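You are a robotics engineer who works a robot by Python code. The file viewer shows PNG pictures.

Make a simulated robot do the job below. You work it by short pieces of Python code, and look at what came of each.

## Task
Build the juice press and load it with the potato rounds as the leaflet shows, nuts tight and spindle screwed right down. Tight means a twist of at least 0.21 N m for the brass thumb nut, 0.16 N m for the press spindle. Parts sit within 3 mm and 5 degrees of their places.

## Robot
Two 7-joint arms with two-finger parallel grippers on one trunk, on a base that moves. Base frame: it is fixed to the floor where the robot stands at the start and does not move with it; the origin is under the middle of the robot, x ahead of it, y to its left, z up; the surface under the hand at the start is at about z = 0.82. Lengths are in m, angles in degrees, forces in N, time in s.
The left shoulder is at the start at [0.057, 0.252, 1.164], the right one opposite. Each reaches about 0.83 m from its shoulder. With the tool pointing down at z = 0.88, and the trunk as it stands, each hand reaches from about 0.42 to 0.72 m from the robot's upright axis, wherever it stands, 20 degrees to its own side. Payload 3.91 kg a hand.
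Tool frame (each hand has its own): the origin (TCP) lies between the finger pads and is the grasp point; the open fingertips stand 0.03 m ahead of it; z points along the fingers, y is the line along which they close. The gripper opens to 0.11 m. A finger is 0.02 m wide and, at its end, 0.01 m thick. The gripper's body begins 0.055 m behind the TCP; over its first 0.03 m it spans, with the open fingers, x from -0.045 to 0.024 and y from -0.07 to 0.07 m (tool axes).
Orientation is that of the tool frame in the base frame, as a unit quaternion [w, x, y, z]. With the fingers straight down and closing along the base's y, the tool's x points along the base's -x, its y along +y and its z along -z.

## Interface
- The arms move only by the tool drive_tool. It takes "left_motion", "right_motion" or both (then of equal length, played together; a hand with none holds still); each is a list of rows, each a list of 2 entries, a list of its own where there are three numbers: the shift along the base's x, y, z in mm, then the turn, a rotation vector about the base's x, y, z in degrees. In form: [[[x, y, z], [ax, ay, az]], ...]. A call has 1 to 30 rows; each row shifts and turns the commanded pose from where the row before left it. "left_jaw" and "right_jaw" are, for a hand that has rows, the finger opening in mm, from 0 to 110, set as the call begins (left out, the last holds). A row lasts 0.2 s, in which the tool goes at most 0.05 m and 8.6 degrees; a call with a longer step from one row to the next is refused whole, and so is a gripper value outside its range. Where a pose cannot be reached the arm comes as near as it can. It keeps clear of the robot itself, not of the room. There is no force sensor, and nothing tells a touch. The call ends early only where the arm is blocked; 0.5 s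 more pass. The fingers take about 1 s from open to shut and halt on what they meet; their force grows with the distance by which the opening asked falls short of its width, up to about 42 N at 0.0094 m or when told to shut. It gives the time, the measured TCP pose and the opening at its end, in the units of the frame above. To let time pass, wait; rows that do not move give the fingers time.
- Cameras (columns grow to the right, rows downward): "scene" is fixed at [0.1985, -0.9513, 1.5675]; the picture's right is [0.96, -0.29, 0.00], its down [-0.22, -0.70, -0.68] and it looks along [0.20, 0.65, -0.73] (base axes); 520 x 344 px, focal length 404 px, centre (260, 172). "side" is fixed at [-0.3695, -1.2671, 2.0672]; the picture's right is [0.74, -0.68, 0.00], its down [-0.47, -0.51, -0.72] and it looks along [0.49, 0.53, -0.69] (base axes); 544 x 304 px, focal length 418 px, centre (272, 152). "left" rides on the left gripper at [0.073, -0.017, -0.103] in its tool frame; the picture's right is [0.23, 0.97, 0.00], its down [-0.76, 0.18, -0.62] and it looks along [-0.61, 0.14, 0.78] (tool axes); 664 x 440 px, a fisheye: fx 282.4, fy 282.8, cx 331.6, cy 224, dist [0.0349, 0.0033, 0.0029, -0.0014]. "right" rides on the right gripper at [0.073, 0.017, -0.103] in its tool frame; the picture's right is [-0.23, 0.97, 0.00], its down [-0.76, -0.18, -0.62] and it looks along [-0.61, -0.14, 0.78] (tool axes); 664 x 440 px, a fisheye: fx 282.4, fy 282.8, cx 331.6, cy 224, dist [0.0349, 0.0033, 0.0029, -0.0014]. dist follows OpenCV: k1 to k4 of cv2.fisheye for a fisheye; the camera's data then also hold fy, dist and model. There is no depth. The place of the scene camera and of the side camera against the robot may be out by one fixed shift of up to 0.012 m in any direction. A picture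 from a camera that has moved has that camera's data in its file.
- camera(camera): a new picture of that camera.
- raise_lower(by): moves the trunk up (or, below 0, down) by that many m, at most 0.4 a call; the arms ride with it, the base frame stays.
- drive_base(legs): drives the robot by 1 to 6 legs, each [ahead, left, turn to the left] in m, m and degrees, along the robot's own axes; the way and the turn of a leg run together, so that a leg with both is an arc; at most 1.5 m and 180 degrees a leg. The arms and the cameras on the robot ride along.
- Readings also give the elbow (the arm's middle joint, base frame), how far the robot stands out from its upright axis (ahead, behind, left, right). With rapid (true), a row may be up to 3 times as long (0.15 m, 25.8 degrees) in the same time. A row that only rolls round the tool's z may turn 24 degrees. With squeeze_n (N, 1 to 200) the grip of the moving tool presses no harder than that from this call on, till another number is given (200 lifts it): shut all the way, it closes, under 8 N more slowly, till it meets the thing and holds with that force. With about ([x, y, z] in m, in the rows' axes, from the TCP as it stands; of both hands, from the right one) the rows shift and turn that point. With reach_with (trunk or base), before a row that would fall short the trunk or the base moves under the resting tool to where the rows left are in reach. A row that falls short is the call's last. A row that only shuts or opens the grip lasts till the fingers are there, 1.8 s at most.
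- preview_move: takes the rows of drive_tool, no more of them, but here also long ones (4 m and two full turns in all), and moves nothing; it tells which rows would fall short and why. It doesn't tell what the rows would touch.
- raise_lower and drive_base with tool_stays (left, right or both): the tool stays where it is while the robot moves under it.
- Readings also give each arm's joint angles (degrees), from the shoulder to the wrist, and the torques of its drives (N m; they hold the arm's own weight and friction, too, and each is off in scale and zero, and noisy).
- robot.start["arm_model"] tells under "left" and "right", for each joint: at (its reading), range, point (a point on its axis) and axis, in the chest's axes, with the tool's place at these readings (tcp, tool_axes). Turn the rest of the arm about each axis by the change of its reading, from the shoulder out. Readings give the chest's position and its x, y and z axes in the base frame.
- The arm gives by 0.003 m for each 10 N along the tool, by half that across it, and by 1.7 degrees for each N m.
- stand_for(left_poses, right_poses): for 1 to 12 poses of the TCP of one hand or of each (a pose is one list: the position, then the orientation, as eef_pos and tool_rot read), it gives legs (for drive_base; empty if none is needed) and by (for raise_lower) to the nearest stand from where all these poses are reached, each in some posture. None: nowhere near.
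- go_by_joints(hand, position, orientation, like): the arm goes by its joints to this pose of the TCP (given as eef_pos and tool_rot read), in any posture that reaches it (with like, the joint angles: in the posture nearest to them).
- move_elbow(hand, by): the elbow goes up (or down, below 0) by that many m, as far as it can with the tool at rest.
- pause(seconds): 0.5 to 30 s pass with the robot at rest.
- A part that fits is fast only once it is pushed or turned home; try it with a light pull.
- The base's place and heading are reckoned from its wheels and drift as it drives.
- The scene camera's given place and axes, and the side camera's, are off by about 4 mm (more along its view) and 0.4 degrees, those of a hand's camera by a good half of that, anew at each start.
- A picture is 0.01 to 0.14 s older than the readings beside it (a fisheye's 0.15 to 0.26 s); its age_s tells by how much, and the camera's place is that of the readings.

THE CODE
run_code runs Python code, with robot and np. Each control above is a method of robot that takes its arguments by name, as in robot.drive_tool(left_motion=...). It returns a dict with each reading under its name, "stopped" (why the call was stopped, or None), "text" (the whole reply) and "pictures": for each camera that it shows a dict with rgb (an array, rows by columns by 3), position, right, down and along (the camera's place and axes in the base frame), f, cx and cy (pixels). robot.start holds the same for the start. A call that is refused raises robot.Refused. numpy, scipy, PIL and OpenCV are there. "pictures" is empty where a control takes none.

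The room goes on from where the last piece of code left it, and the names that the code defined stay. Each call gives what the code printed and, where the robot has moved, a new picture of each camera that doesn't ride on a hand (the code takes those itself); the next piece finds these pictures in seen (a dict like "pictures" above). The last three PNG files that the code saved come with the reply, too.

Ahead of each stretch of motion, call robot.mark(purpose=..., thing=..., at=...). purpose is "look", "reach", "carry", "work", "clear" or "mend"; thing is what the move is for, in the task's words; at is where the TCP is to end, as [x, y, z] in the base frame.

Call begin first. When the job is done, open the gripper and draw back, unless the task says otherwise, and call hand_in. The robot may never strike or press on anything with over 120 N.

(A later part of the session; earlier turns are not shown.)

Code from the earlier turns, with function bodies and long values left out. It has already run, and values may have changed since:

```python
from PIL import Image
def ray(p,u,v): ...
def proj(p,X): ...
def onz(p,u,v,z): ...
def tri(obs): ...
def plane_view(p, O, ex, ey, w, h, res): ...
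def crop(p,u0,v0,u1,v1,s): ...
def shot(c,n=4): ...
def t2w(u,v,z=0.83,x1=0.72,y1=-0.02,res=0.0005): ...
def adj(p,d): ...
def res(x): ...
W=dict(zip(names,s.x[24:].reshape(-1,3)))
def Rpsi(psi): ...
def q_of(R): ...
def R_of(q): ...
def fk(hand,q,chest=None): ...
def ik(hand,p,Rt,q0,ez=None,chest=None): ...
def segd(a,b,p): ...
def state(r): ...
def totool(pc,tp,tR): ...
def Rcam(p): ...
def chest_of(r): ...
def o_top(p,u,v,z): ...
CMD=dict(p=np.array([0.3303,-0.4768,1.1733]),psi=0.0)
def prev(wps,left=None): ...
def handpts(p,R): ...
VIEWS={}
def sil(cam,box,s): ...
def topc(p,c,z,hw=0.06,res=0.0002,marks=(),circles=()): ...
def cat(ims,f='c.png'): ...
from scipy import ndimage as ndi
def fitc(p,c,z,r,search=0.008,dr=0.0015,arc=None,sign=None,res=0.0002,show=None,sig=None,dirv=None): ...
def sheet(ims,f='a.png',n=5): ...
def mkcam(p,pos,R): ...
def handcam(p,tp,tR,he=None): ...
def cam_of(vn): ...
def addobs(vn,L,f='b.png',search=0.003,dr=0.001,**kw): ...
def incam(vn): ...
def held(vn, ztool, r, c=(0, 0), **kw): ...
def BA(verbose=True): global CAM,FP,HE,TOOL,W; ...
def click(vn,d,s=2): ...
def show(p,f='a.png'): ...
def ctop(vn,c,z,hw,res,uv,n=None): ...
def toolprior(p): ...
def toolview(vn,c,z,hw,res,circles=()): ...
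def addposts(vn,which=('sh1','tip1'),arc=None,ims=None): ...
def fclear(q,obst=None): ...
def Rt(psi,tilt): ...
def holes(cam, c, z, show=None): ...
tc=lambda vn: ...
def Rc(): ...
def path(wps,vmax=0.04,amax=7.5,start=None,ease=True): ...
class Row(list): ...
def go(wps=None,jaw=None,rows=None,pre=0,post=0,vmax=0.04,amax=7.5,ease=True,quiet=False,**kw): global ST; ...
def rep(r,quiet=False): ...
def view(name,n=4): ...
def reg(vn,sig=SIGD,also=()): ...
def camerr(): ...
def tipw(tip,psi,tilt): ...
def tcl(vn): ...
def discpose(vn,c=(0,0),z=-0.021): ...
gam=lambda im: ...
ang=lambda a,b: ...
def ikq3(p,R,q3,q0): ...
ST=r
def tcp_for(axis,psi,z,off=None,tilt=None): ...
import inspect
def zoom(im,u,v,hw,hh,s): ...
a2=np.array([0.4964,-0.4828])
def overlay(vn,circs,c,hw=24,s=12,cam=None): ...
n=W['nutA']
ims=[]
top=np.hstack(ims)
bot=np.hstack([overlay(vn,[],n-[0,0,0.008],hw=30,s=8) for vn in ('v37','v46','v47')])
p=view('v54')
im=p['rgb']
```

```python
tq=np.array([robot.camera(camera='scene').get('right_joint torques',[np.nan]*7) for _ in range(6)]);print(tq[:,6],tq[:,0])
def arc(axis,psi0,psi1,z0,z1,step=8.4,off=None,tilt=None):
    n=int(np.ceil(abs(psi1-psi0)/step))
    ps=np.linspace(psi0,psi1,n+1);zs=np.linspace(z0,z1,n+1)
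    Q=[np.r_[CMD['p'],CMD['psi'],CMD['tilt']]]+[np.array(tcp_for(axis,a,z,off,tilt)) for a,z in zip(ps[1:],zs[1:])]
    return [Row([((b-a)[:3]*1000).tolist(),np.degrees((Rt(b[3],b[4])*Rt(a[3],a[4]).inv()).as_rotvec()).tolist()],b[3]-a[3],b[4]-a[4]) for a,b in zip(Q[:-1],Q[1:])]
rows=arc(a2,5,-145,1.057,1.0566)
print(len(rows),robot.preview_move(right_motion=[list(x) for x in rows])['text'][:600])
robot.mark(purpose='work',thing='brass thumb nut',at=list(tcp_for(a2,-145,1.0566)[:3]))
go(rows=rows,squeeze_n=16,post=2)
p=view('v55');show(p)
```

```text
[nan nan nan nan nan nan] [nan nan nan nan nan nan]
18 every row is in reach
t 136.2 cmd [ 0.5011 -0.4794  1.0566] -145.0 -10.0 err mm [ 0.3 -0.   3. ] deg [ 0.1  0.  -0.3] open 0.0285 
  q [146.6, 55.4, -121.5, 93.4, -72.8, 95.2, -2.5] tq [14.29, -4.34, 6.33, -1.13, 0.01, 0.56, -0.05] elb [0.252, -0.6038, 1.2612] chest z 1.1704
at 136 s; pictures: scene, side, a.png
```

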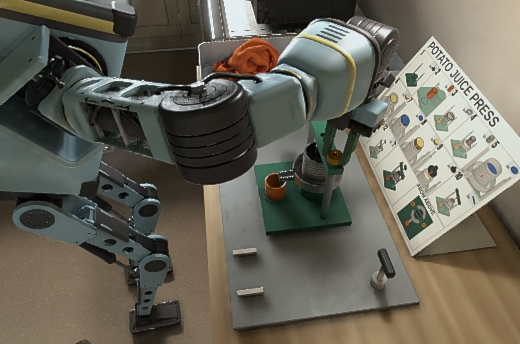

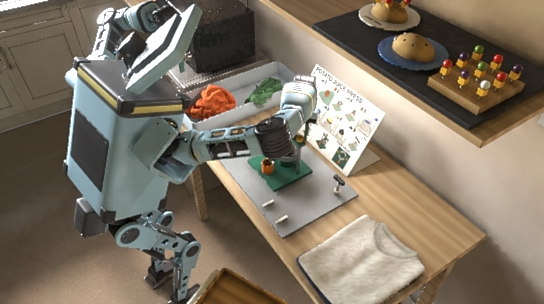

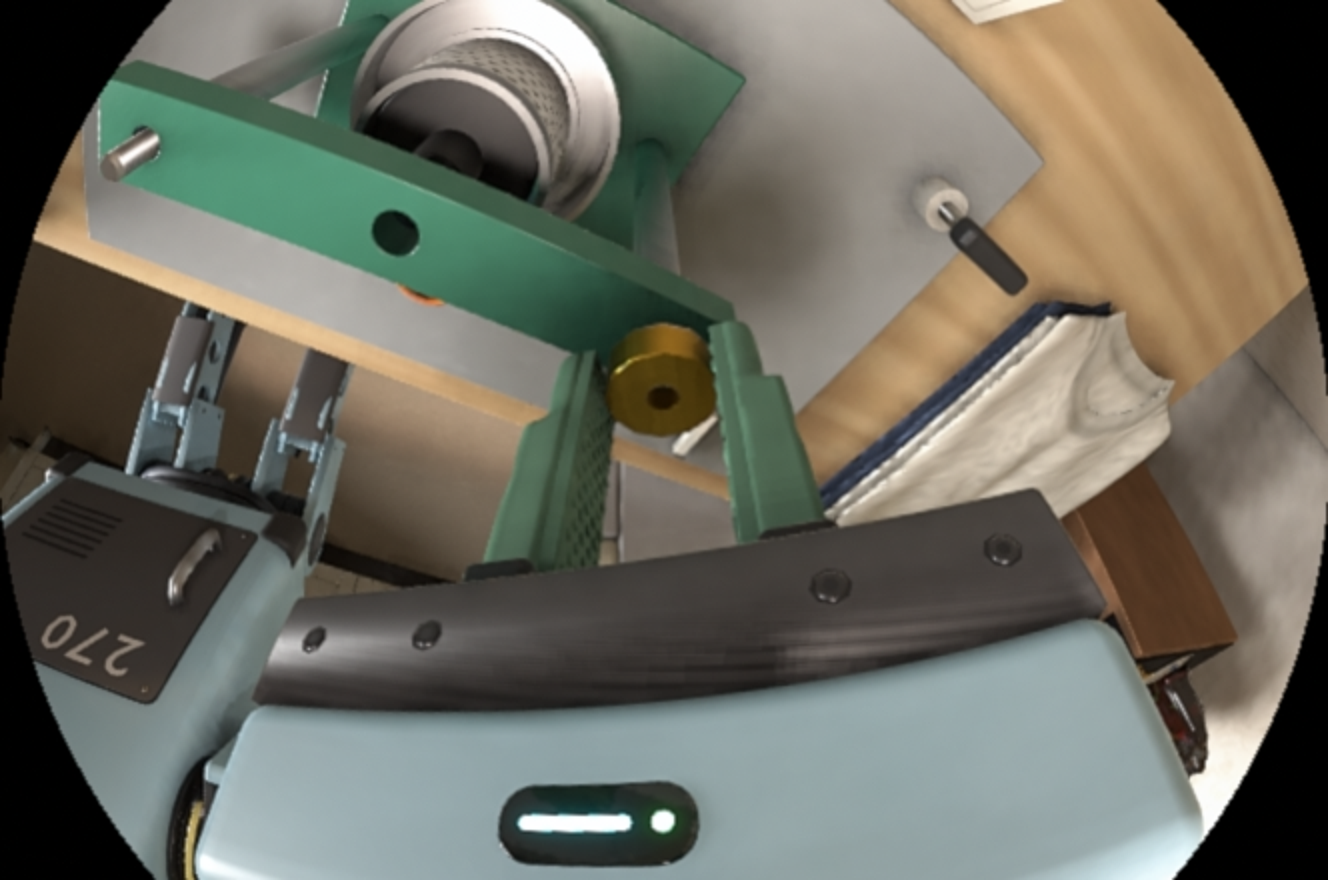

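```python
rows=arc(a2,-145,-295,1.0566,1.0562)
print(len(rows),robot.preview_move(right_motion=[list(x) for x in rows])['text'][:600])
robot.mark(purpose='work',thing='brass thumb nut',at=list(tcp_for(a2,-295,1.0562)[:3]))
go(rows=rows,post=2)
p=view('v56');show(p)
```

```text
18 every row is in reach
t 140.3 cmd [ 0.494  -0.4881  1.0562] -295.0 -10.0 err mm [-1.  -1.2  3. ] deg [-0.2 -0.  -0.2] open 0.0285 
  q [148.1, 68.5, -118.8, 100.6, -72.1, 82.9, 144.1] tq [11.85, -6.17, 6.7, -0.41, 0.05, 0.04, -0.02] elb [0.1975, -0.644, 1.2331] chest z 1.1723
at 140 s; pictures: scene, side, a.png
```

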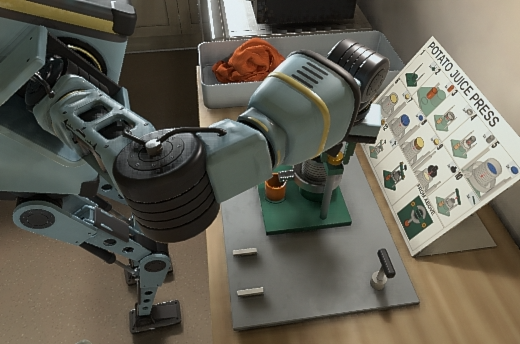

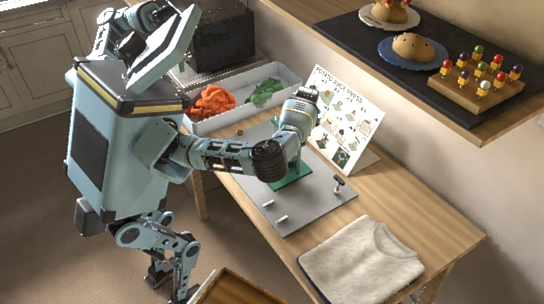

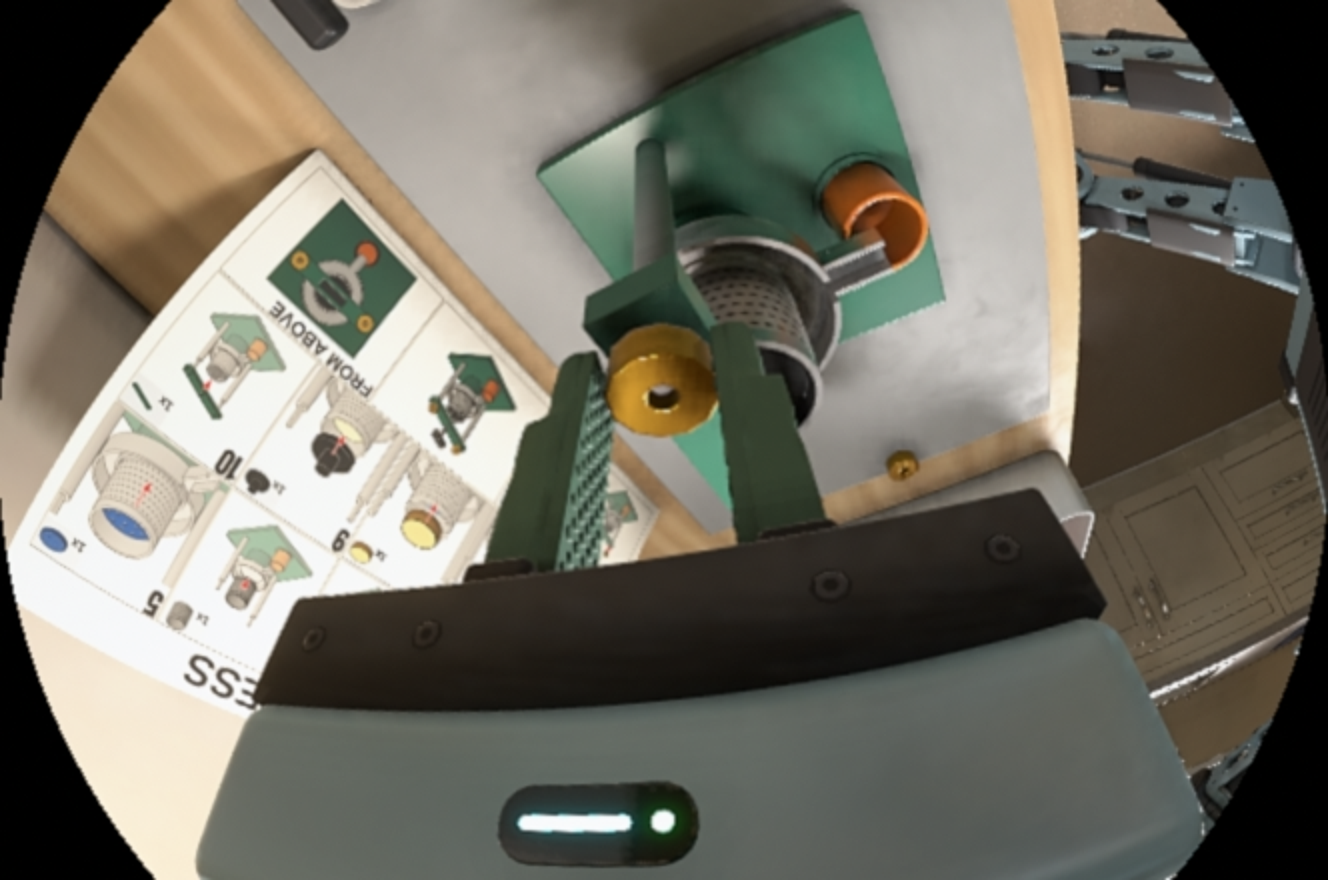

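```python
def bore(vns,s=20,hw=14,hh=14,g=0.6):
    out=[]
    for vn in vns:
        z=zoom(VIEWS[vn]['rgb'],331,198,hw,hh,s).astype(float)/255
        out.append((z**g*255).clip(0,255).astype(np.uint8))
    return np.hstack(out)
Image.fromarray(np.vstack([bore(['v53','v54'],16),bore(['v55','v56'],16)])).save('b.png')
print(ST.keys())
print(robot.camera(camera='right').keys())
```

```text
dict_keys(['stopped', 'text', 'clock', 'left_eef_pos', 'left_tool_rot', 'left_opening', 'left_joint angles', 'left_joint torques', 'left_elbow', 'right_eef_pos', 'right_tool_rot', 'right_opening', 'right_joint angles', 'right_joint torques', 'right_elbow', "right joints allow a turn about the tool's z of", 'trunk travel left (down, up)', 'robot x, y, heading', 'stands out', 'chest position', 'chest axes', 'pictures'])
dict_keys(['stopped', 'text', 'taken', 'pictures'])
at 140 s; pictures: b.png
```

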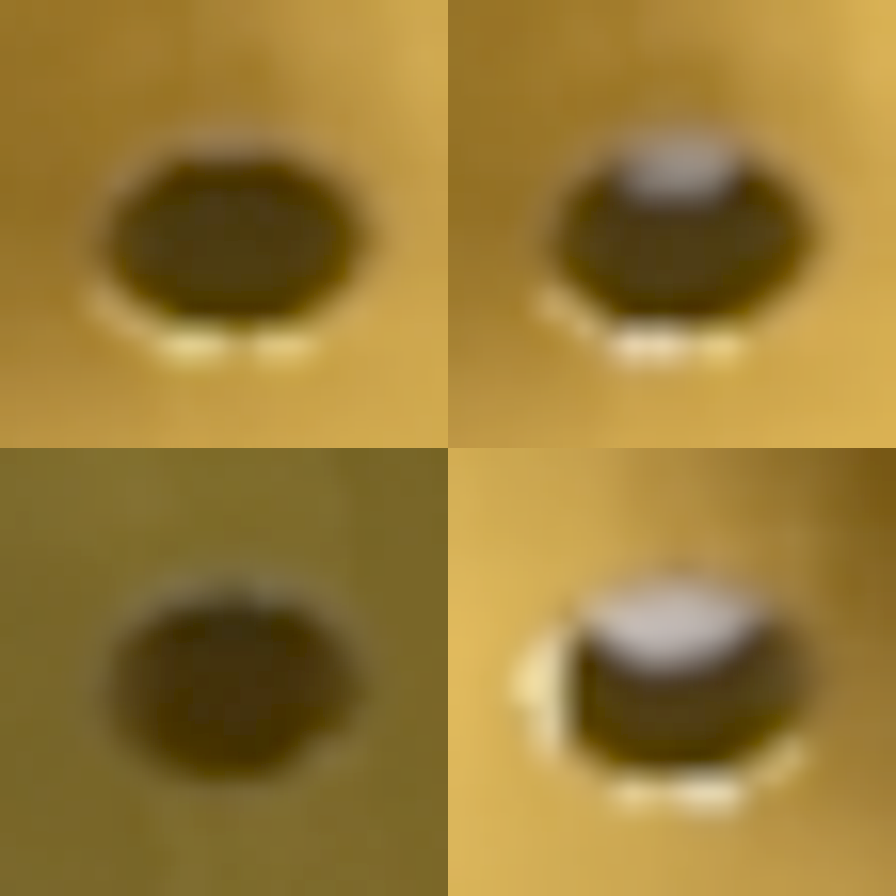

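```python
def roll(d,step=23.5,dz=0):
    n=int(np.ceil(abs(d)/step));return [[[0,0,dz*1000/n],[0,0,d/n]] for _ in range(n)]
print(ST["right joints allow a turn about the tool's z of"])
robot.mark(purpose='reach',thing='brass thumb nut',at=[a2[0],a2[1],1.0545])
rows=path([(a2[0],a2[1],1.0545,-295,0)],amax=5,ease=False)+roll(300)
print(len(rows),robot.preview_move(right_motion=[list(x) for x in rows])['text'][:400])
go(rows=rows,jaw=40,pre=2,post=1,squeeze_n=200)
print(ST["right joints allow a turn about the tool's z of"])
p=view('v57');show(p)
```

```text
[30.0, -310.0]
16 every row is in reach
t 144.8 cmd [ 0.4964 -0.4828  1.0545] 5.0 0.0 err mm [ 0.  -1.   1.2] deg [ 0.  -0.1  0. ] open 0.0396 
  q [136.3, 64.7, -105.4, 99.8, -79.9, 93.3, -151.0] tq [13.87, -4.29, 7.96, -0.88, -0.23, -0.24, -0.05] elb [0.2241, -0.6308, 1.2202] chest z 1.1739
[320.0, -20.0]
at 145 s; pictures: scene, side, a.png
```

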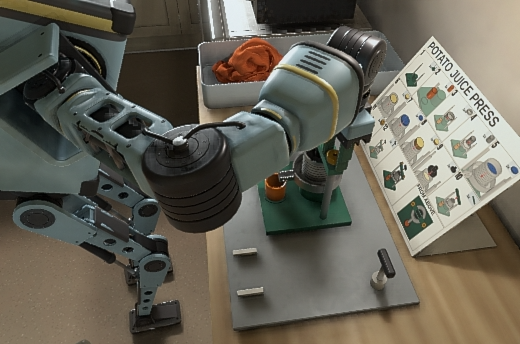

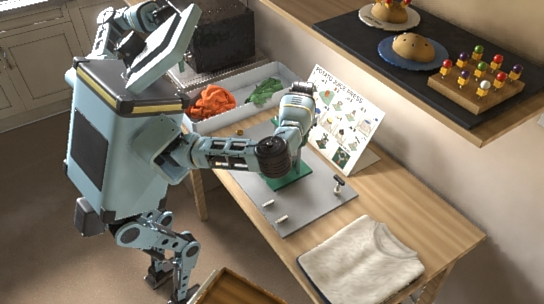

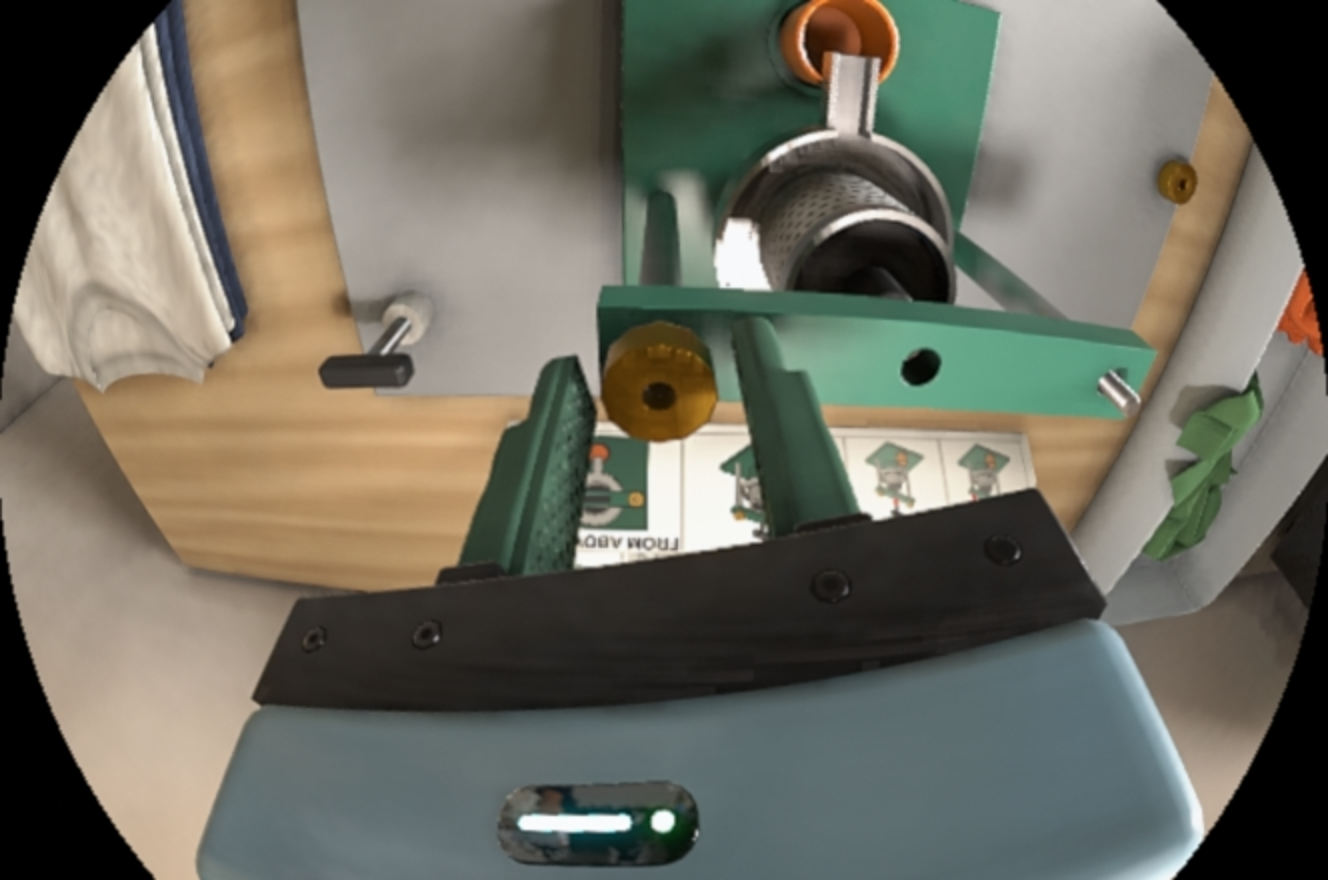

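```python
ims=[]
for z in (0.013,0.015,0.017):
    c,rr,im=held('v57',z,0.0147,c=(0,0),search=0.003,dr=0.0008,res=0.0001);ims.append(im);print(z,np.round(c*1000,2),round(rr*1000,2))
cat(ims) if 'cat' in globals() else None
print(list(W))
```

```text
0.013 [2.06 0.35] 14.19
0.015 [0.79 0.04] 14.44
0.017 [-0.48 -0.28] 14.69
['matNL', 'matFL', 'potA', 'potB', 'h1', 'h2', 'h3', 'ring', 'bNL', 'bNR', 'bFL', 'bFR', 'nutA', 'nutB', 'ped', 'discB', 'discA', 'cup', 'basket', 'boss', 'sh1', 'sh2', 'tip1', 'tip2', 'tray', 'spin', 'tring', 'mouth', 'knob', 'bh']
at 145 s; pictures: c.png
```

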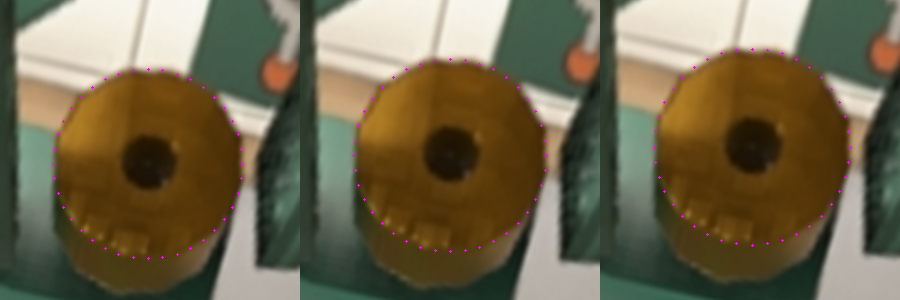

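```python
def yaw_err():
    p_,R=state(ST);return np.degrees((R*Rc().inv()).as_rotvec())[2]
def screw(segs,pitch=0.00125,lim=0.12,jaw=None,pre=0):
    for i,d in enumerate(segs):
        go(rows=roll(-d,dz=-pitch*d/360),jaw=jaw if i==0 else None,pre=pre if i==0 else 0,quiet=True)
        t7=ST['right_joint torques'][6]
        print('t',ST['clock'],'psi',round(CMD['psi'],1),'T7',t7,'yaw err',round(yaw_err(),2),'open',ST['right_opening'],'err',np.round((state(ST)[0]-CMD['p'])*1000,1),'tq',ST['right_joint torques'][:6],'q7',ST['right_joint angles'][6])
        if t7>lim or ST['stopped']: return True
    return False
robot.mark(purpose='work',thing='brass thumb nut',at=[a2[0],a2[1],1.0535])
hit=screw([60]*5,jaw=25,pre=3)
p=view('v58');show(p)
```

```text
t 146.7 psi -55.0 T7 -0.02 yaw err -0.18 open 0.0286 err [ 0.2 -0.8  1.1] tq [13.36, -4.19, 7.87, -1.44, -0.25, -0.18] q7 -90.6
t 147.8 psi -115.0 T7 -0.05 yaw err 0.09 open 0.0286 err [0.2 0.  1.1] tq [14.2, -4.0, 7.65, -0.92, -0.2, 0.19] q7 -31.2
t 149.0 psi -175.0 T7 -0.01 yaw err -0.07 open 0.0286 err [ 0.4 -0.4  1.1] tq [13.65, -5.17, 7.45, -0.67, 0.07, 0.18] q7 28.8
t 150.1 psi -235.0 T7 0.0 yaw err -0.28 open 0.0286 err [-0.2  0.2  0.9] tq [12.97, -5.08, 7.44, -0.99, 0.13, 0.14] q7 88.8
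t 151.0 psi -295.0 T7 -0.02 yaw err 0.09 open 0.0286 err [-0.5  0.2  0.9] tq [14.05, -5.67, 7.81, -1.36, -0.23, -0.09] q7 148.0
at 151 s; pictures: scene, side, a.png
```

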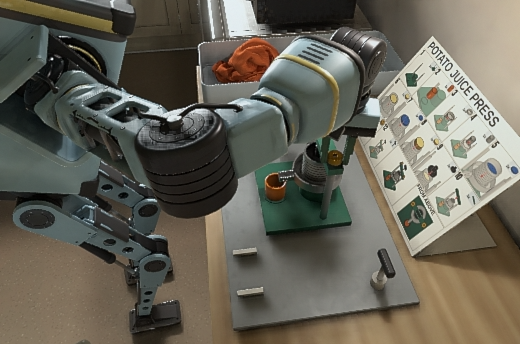

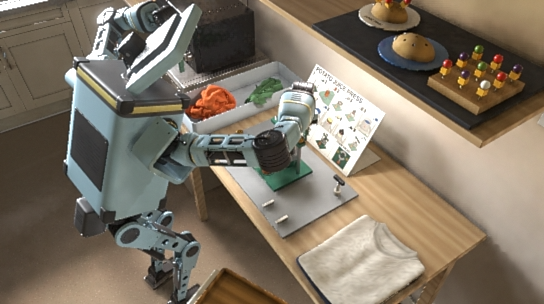

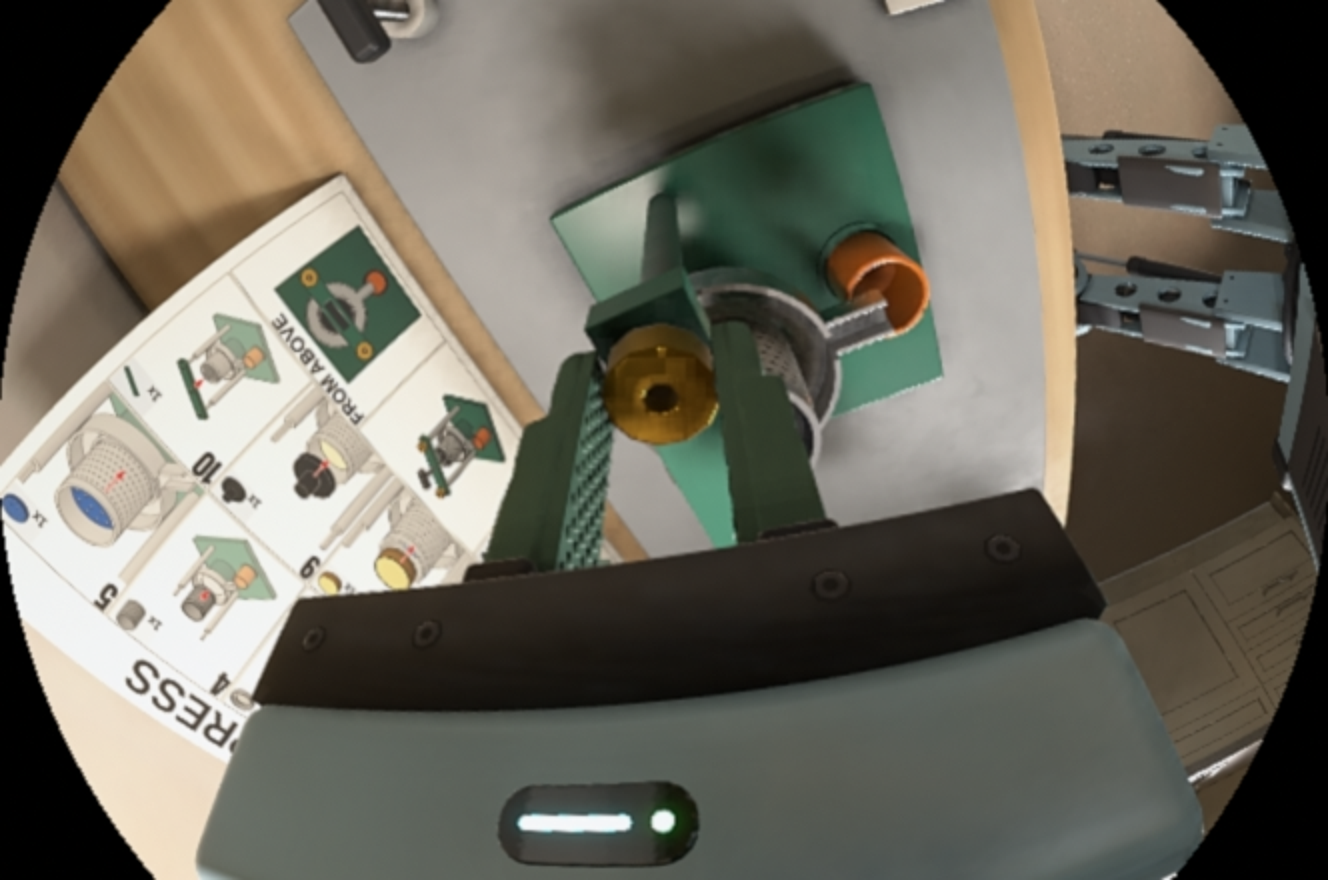

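```python
Image.fromarray(np.vstack([bore(['v54','v56'],16,g=0.5),bore(['v57','v58'],16,g=0.4)])).save('b.png')
for z in (0.015,0.017):
    c,rr,im=held('v58',z,0.0147,c=(0,0),search=0.003,dr=0.0008,res=0.0001);print(z,np.round(c*1000,2),round(rr*1000,2))
sc=shot('scene',8);crop(sc,300,130,370,200,12).save('c.png')
```

```text
0.015 [ 0.11 -0.25] 14.3
0.017 [-1.15 -0.57] 14.55
at 151 s; pictures: b.png, c.png
```

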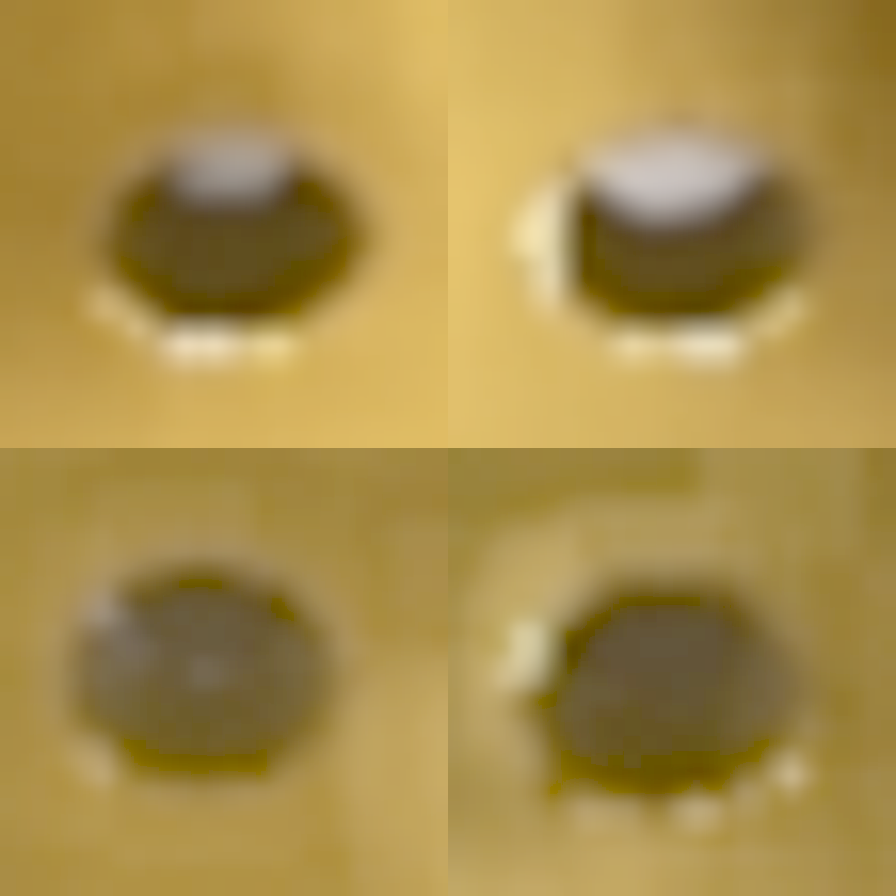

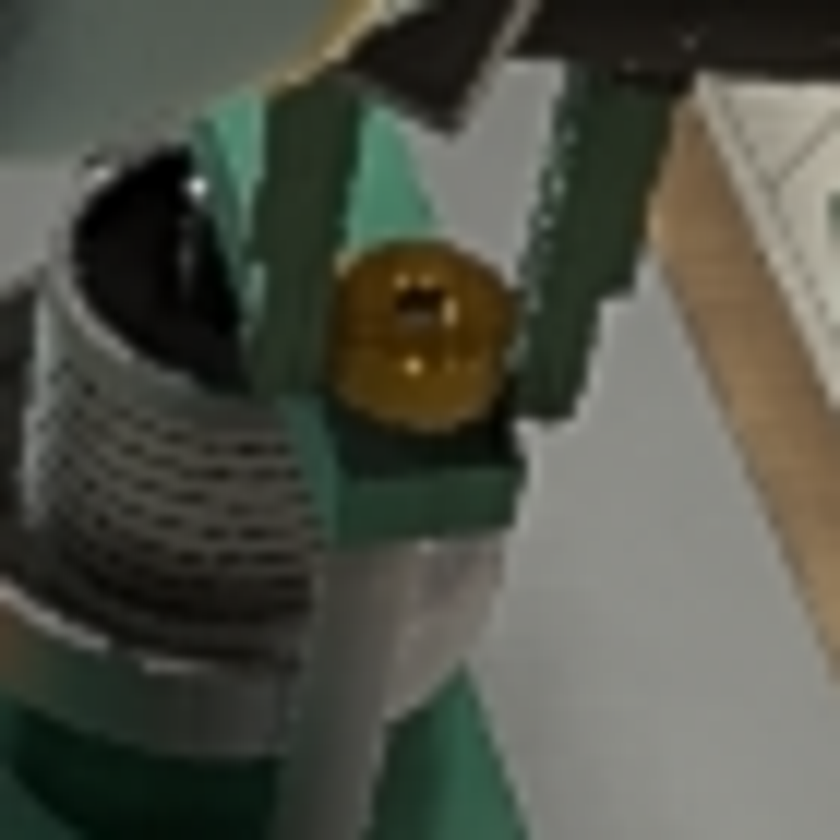

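```python
robot.mark(purpose='reach',thing='brass thumb nut',at=CMD['p'].tolist())
go(rows=roll(300),jaw=39,pre=2,post=1)
p=view('v59')
Image.fromarray(np.hstack([zoom(VIEWS['v57']['rgb'],331,180,45,50,8),zoom(p['rgb'],331,180,45,50,8)])).save('b.png')
for z in (0.015,0.017):
    c,rr,im=held('v59',z,0.0147,c=(0,0),search=0.003,dr=0.0008,res=0.0001);print(z,np.round(c*1000,2),round(rr*1000,2))
for vn in ('v57','v59'):
    addobs(vn,['bh'],f=None)
```

```text
t 154.9 cmd [ 0.4964 -0.4828  1.0535] 5.0 0.0 err mm [0.  1.5 1. ] deg [-0.3 -0.   0.2] open 0.0386 
  q [136.1, 64.6, -105.3, 99.9, -80.1, 93.3, -150.9] tq [14.51, -4.17, 8.03, -1.37, -0.17, -0.16, -0.03] elb [0.2246, -0.6296, 1.2235] chest z 1.1727
0.015 [-0.32 -0.64] 14.58
0.017 [-1.62 -0.98] 14.83
bh [ 0.508  -0.4066  1.0193] [-1.3 -1.3] 6.15
bh [ 0.51   -0.4054  1.0193] [ 0.7 -0. ] 6.1
at 155 s; pictures: scene, side, b.png
```

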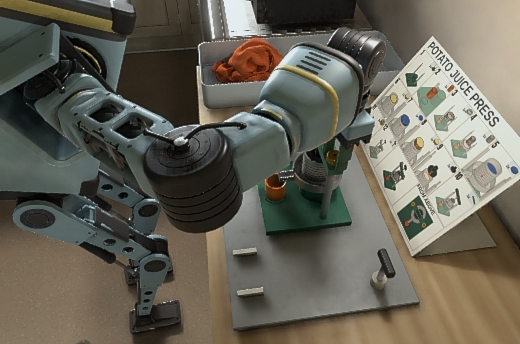

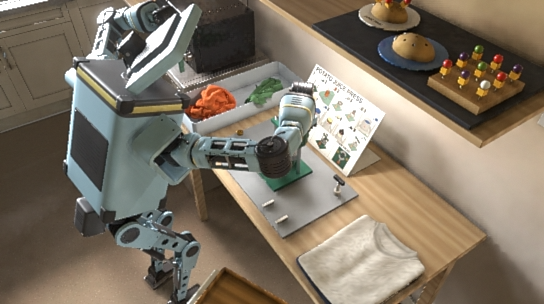

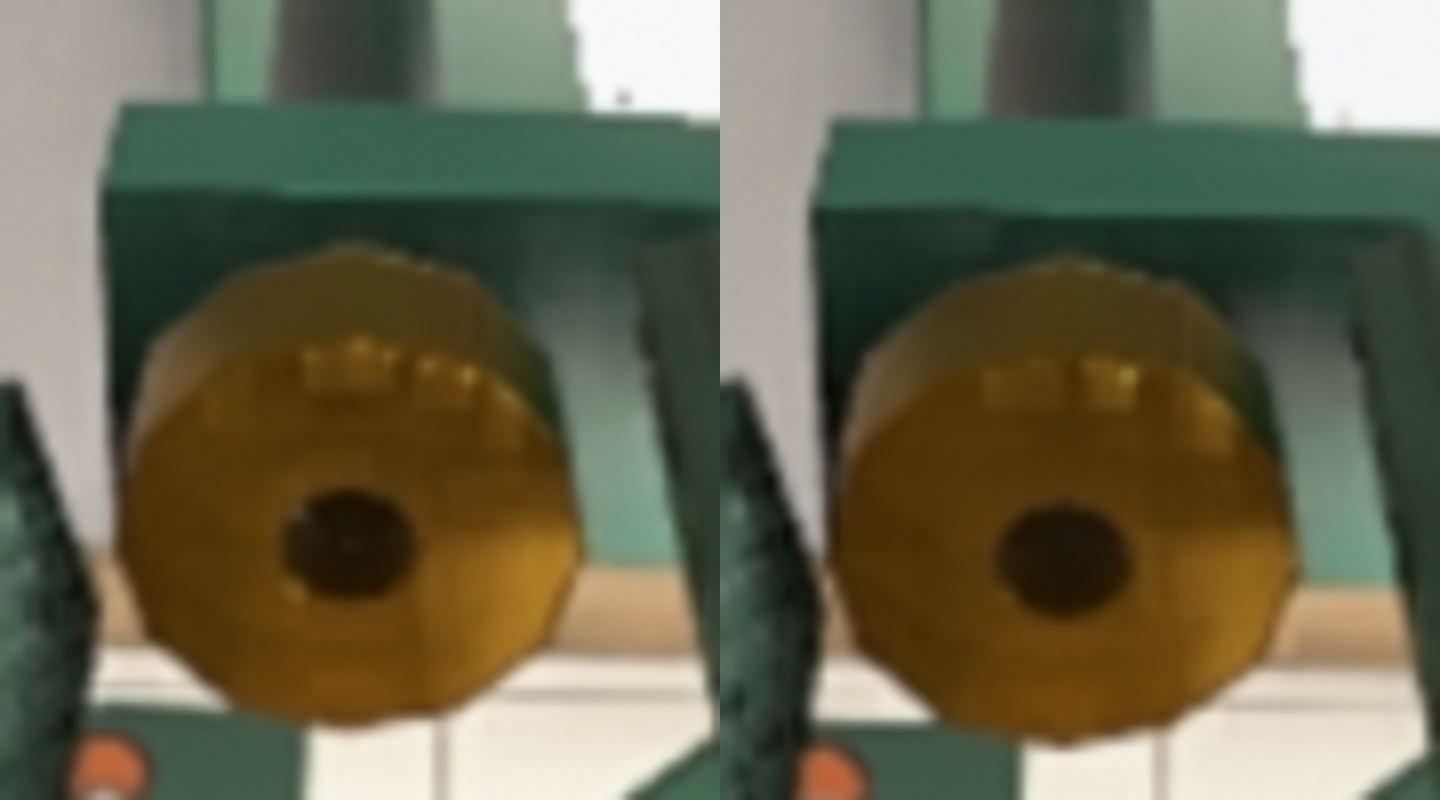

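```python
robot.mark(purpose='work',thing='brass thumb nut',at=[a2[0],a2[1],1.0527])
hit=screw([70,70,70,45,45],pitch=0.001,jaw=25,pre=3)
p=view('v60');show(p)
```

```text
t 156.8 psi -65.0 T7 -0.07 yaw err 0.07 open 0.0285 err [0.1 1.1 1.4] tq [13.38, -4.29, 8.0, -1.51, -0.22, -0.15] q7 -80.9
t 157.9 psi -135.0 T7 -0.01 yaw err -0.08 open 0.0285 err [0.5 1.  1.4] tq [13.4, -5.38, 7.9, -1.54, -0.23, -0.27] q7 -11.2
t 158.9 psi -205.0 T7 -0.06 yaw err -0.18 open 0.0285 err [ 0.3 -1.1  0.3] tq [12.13, -6.08, 6.68, -0.76, 0.05, -0.02] q7 58.4
t 159.8 psi -250.0 T7 -0.01 yaw err -0.05 open 0.0285 err [ 0.2 -1.1  0.4] tq [12.35, -5.29, 6.7, -0.76, 0.28, 0.17] q7 103.2
t 160.7 psi -295.0 T7 -0.05 yaw err -0.0 open 0.0285 err [ 0.  -1.1  0.3] tq [13.27, -6.56, 7.65, -1.54, -0.39, -0.02] q7 147.9
at 161 s; pictures: scene, side, a.png
```

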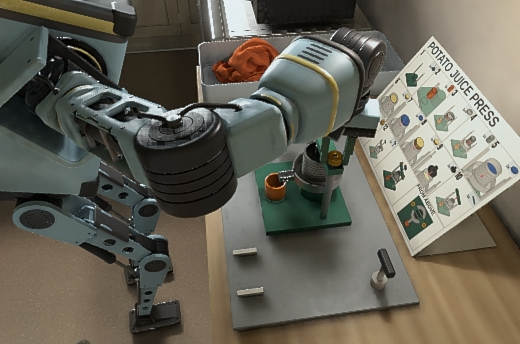

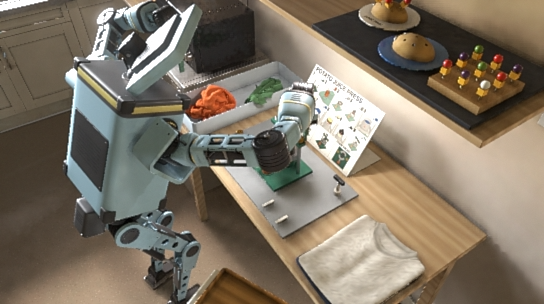

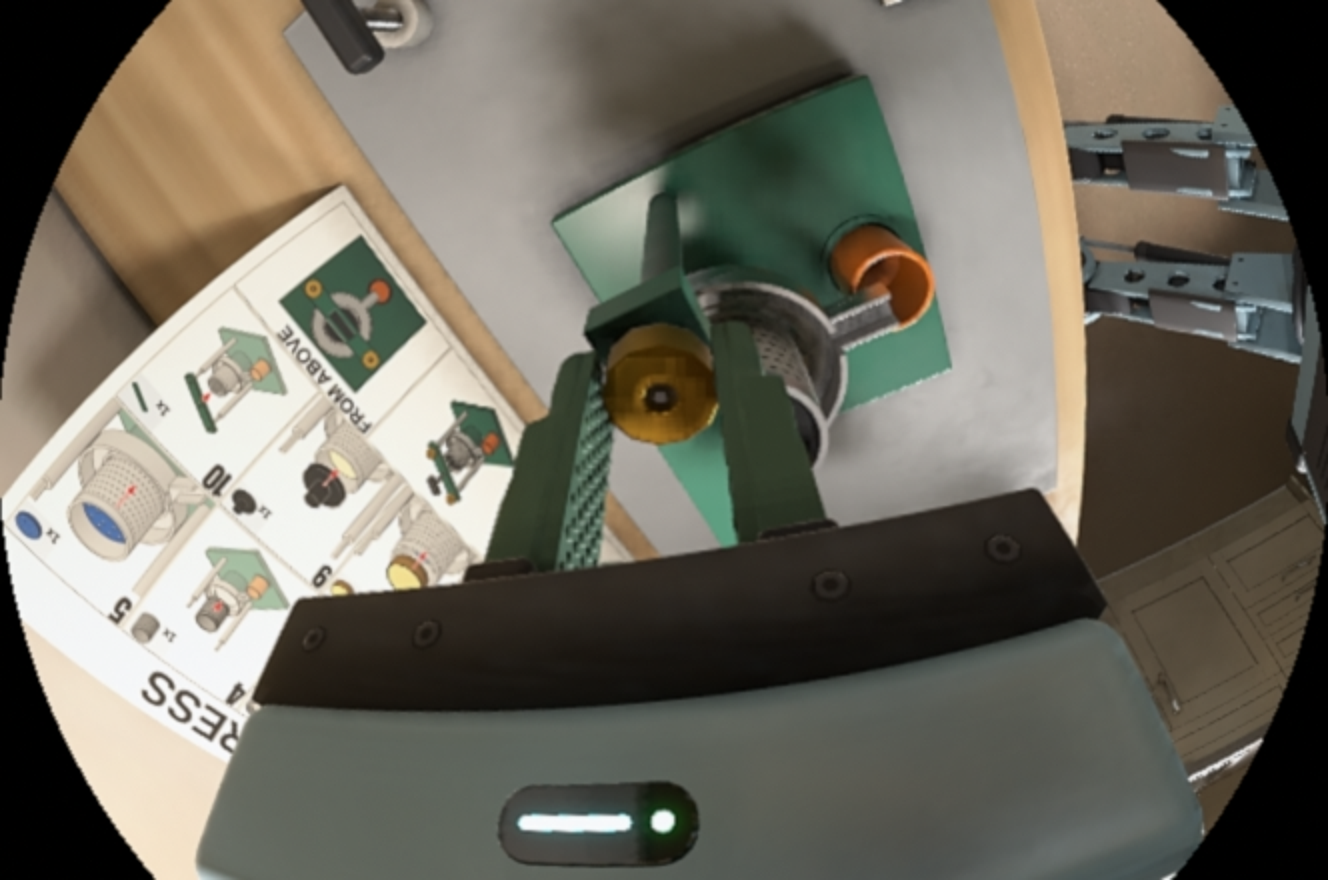

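```python
robot.mark(purpose='reach',thing='brass thumb nut',at=CMD['p'].tolist())
go(rows=roll(300),jaw=39,pre=2,post=1)
p=view('v61')
Image.fromarray(np.hstack([zoom(VIEWS[v]['rgb'],331,180,40,50,6) for v in ('v57','v59','v61')])).save('b.png')
# beam corner edges and nut in the tool frame
def edge_v(im,u0,u1,v0,v1):
    f=np.sqrt(im.astype(float)+4);g=ndi.gaussian_filter(f,(0.6,0.6,0),order=(1,0,0))
    m=np.linalg.norm(g[v0:v1,u0:u1].mean(1),axis=1);k=m.argmax()
    a_,b_,c_=m[k-1:k+2];return v0+k+0.5*(a_-c_)/(a_-2*b_+c_)
for vn in ('v57','v59','v61'):
    cm=handcam(VIEWS[vn],np.zeros(3),Rpsi(0));im=VIEWS[vn]['rgb']
    vb=edge_v(im,306,352,150,159)
    c,rr,_=held(vn,0.016,0.0147,c=(0,0),search=0.003,dr=0.0008,res=0.0001)
    Xb=onz(cm,(329,vb),-0.036)
    print(vn,round(vb,2),np.round(Xb*1000,2),np.round(c*1000,2),round(rr*1000,2),'nut-beam x',round((-c[0]-Xb[0])*1000,2))
```

```text
t 164.4 cmd [ 0.4964 -0.4828  1.0526] 5.0 0.0 err mm [-0.2 -0.9  0.2] deg [ 0.1 -0.1  0.3] open 0.0384 
  q [136.4, 64.8, -105.3, 99.8, -79.7, 93.3, -151.1] tq [13.61, -4.01, 7.79, -1.21, -0.34, -0.2, -0.05] elb [0.226, -0.6296, 1.2156] chest z 1.1721
Traceback (most recent call last):
  File "code109", line 14, in <module>
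    Xb=onz(cm,(329,vb),-0.036)
TypeError: onz() missing 1 required positional argument: 'z'
at 164 s; pictures: scene, side, b.png
```

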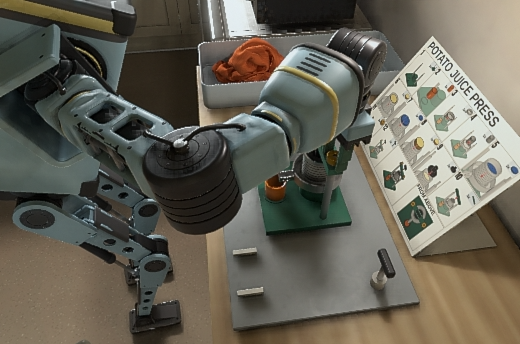

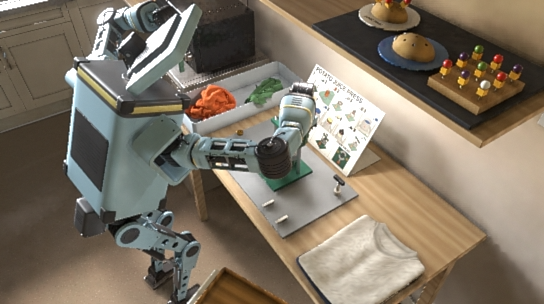

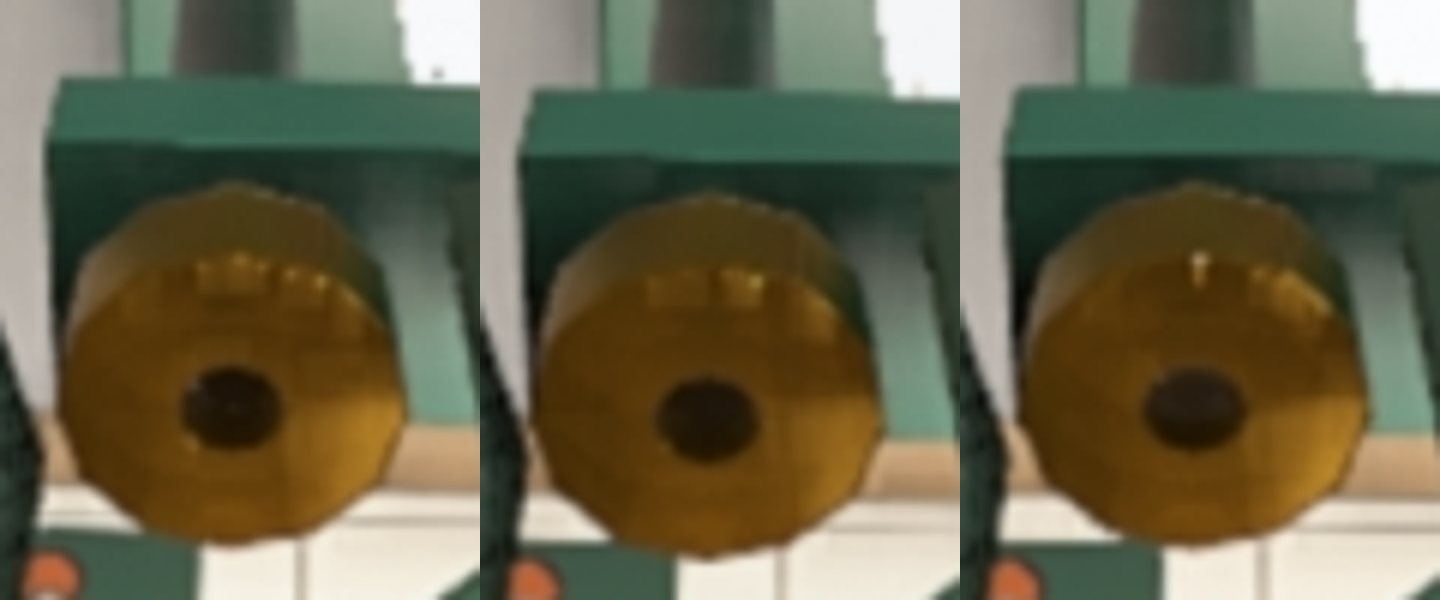

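```python
robot.mark(purpose='work',thing='brass thumb nut',at=[a2[0],a2[1],1.052])
hit=screw([46,46,46,46,46,46,24],pitch=0.00125,jaw=25,pre=3)
p=view('v62');show(p)
```

```text
t 166.1 psi -41.0 T7 -0.03 yaw err 0.04 open 0.0288 err [-0.8 -0.1  0. ] tq [13.43, -4.52, 7.9, -1.73, -0.26, -0.18] q7 -105.0
t 167.1 psi -87.0 T7 -0.1 yaw err -0.08 open 0.0288 err [-0.5  0.1  0.1] tq [13.2, -4.62, 7.91, -1.47, -0.26, -0.29] q7 -58.8
t 167.8 psi -133.0 T7 -0.13 yaw err 0.18 open 0.0288 err [ 0.7 -0.4  0.7] tq [13.21, -4.83, 8.03, -1.32, -0.11, -0.25] q7 -13.3
t 168.7 psi -179.0 T7 0.0 yaw err -0.31 open 0.0288 err [ 0.9 -0.7  0.7] tq [12.89, -5.22, 7.61, -0.7, 0.22, 0.1] q7 33.0
t 169.6 psi -225.0 T7 -0.03 yaw err 0.08 open 0.0288 err [ 0.4 -1.1  1.4] tq [12.36, -5.27, 7.53, -0.37, 0.48, -0.54] q7 78.6
t 170.4 psi -271.0 T7 -0.03 yaw err 0.11 open 0.0288 err [ 0.1 -1.2  1.3] tq [12.43, -5.99, 7.51, -0.49, 0.41, -0.47] q7 124.4
t 171.2 psi -295.0 T7 -0.03 yaw err -0.16 open 0.0288 err [ 0.  -1.1  1.3] tq [13.16, -6.1, 7.25, -0.8, 0.09, -0.59] q7 148.3
at 171 s; pictures: scene, side, a.png
```

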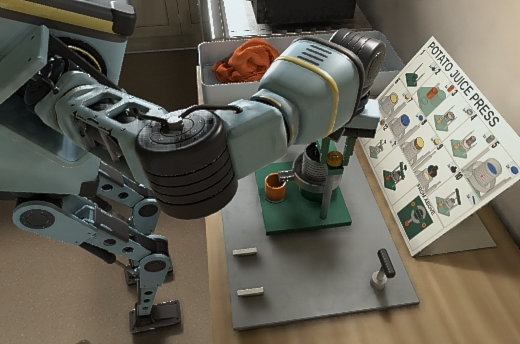

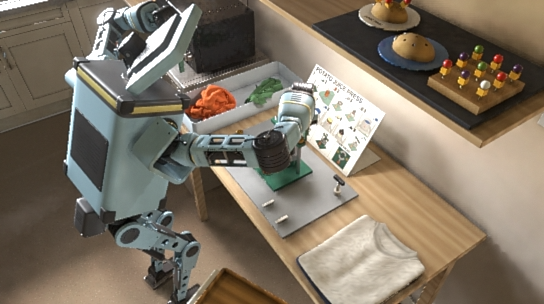

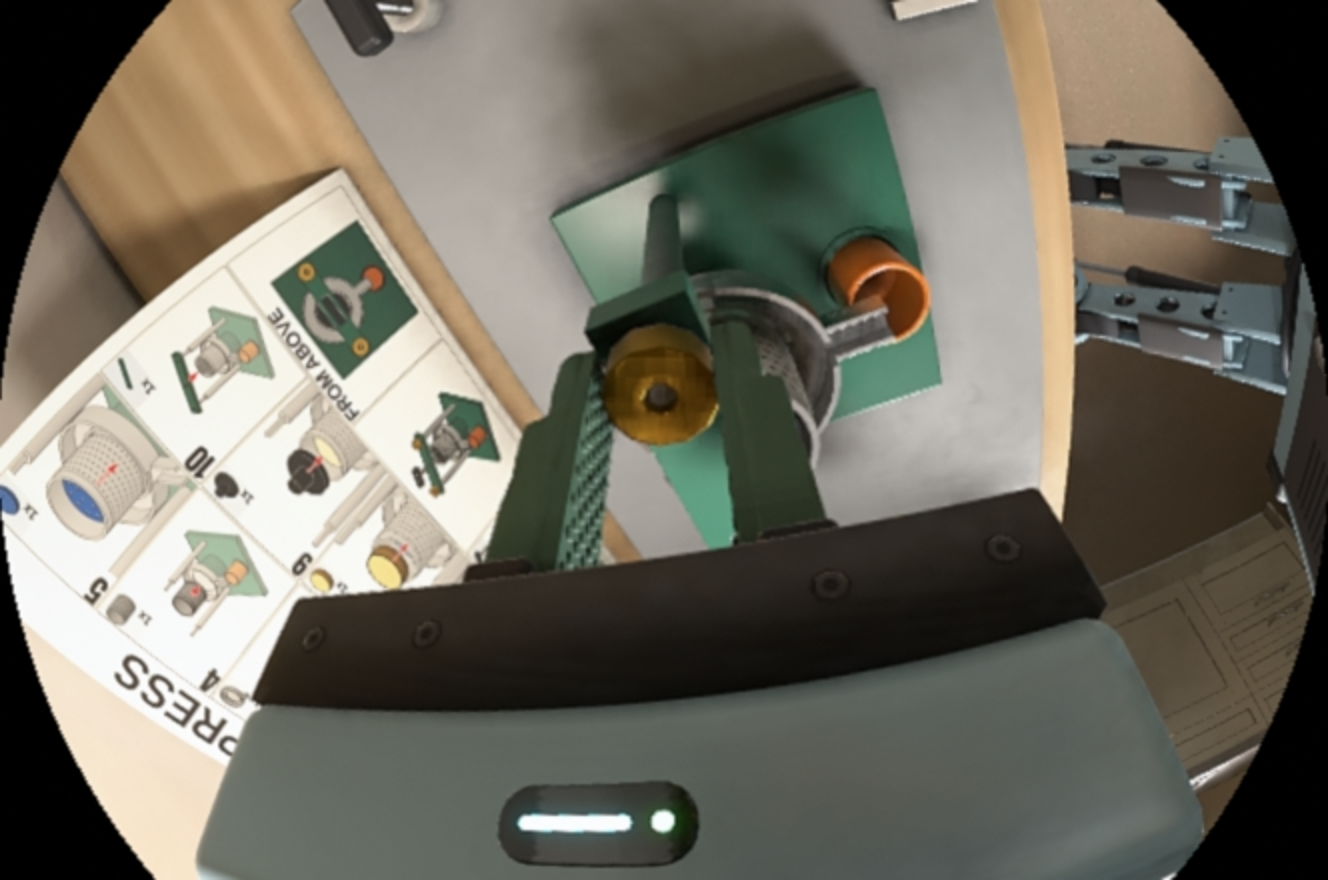

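```python
p=view('v62',8)
A=np.hstack([zoom(p['rgb'],331,190,36,36,10),zoom(VIEWS['v57']['rgb'],470,232,36,36,10)])
B=np.hstack([zoom(VIEWS['v56']['rgb'],235,202,36,36,10),zoom(VIEWS['v49']['rgb'],465,205,36,36,10)])
Image.fromarray(np.vstack([(((A/255.)**0.7)*255).astype(np.uint8),B])).save('b.png')
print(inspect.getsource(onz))
print([ (k,np.round(VIEWS[k]['cmd'][0],3).tolist(),round(VIEWS[k]['cmd'][1])) for k in list(VIEWS)[:42]])
```

```text
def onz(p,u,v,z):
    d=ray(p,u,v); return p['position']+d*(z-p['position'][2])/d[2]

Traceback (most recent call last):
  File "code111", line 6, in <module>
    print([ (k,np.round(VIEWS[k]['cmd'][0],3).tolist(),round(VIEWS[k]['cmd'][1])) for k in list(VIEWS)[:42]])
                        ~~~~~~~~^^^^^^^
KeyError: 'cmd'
at 171 s; pictures: b.png
```

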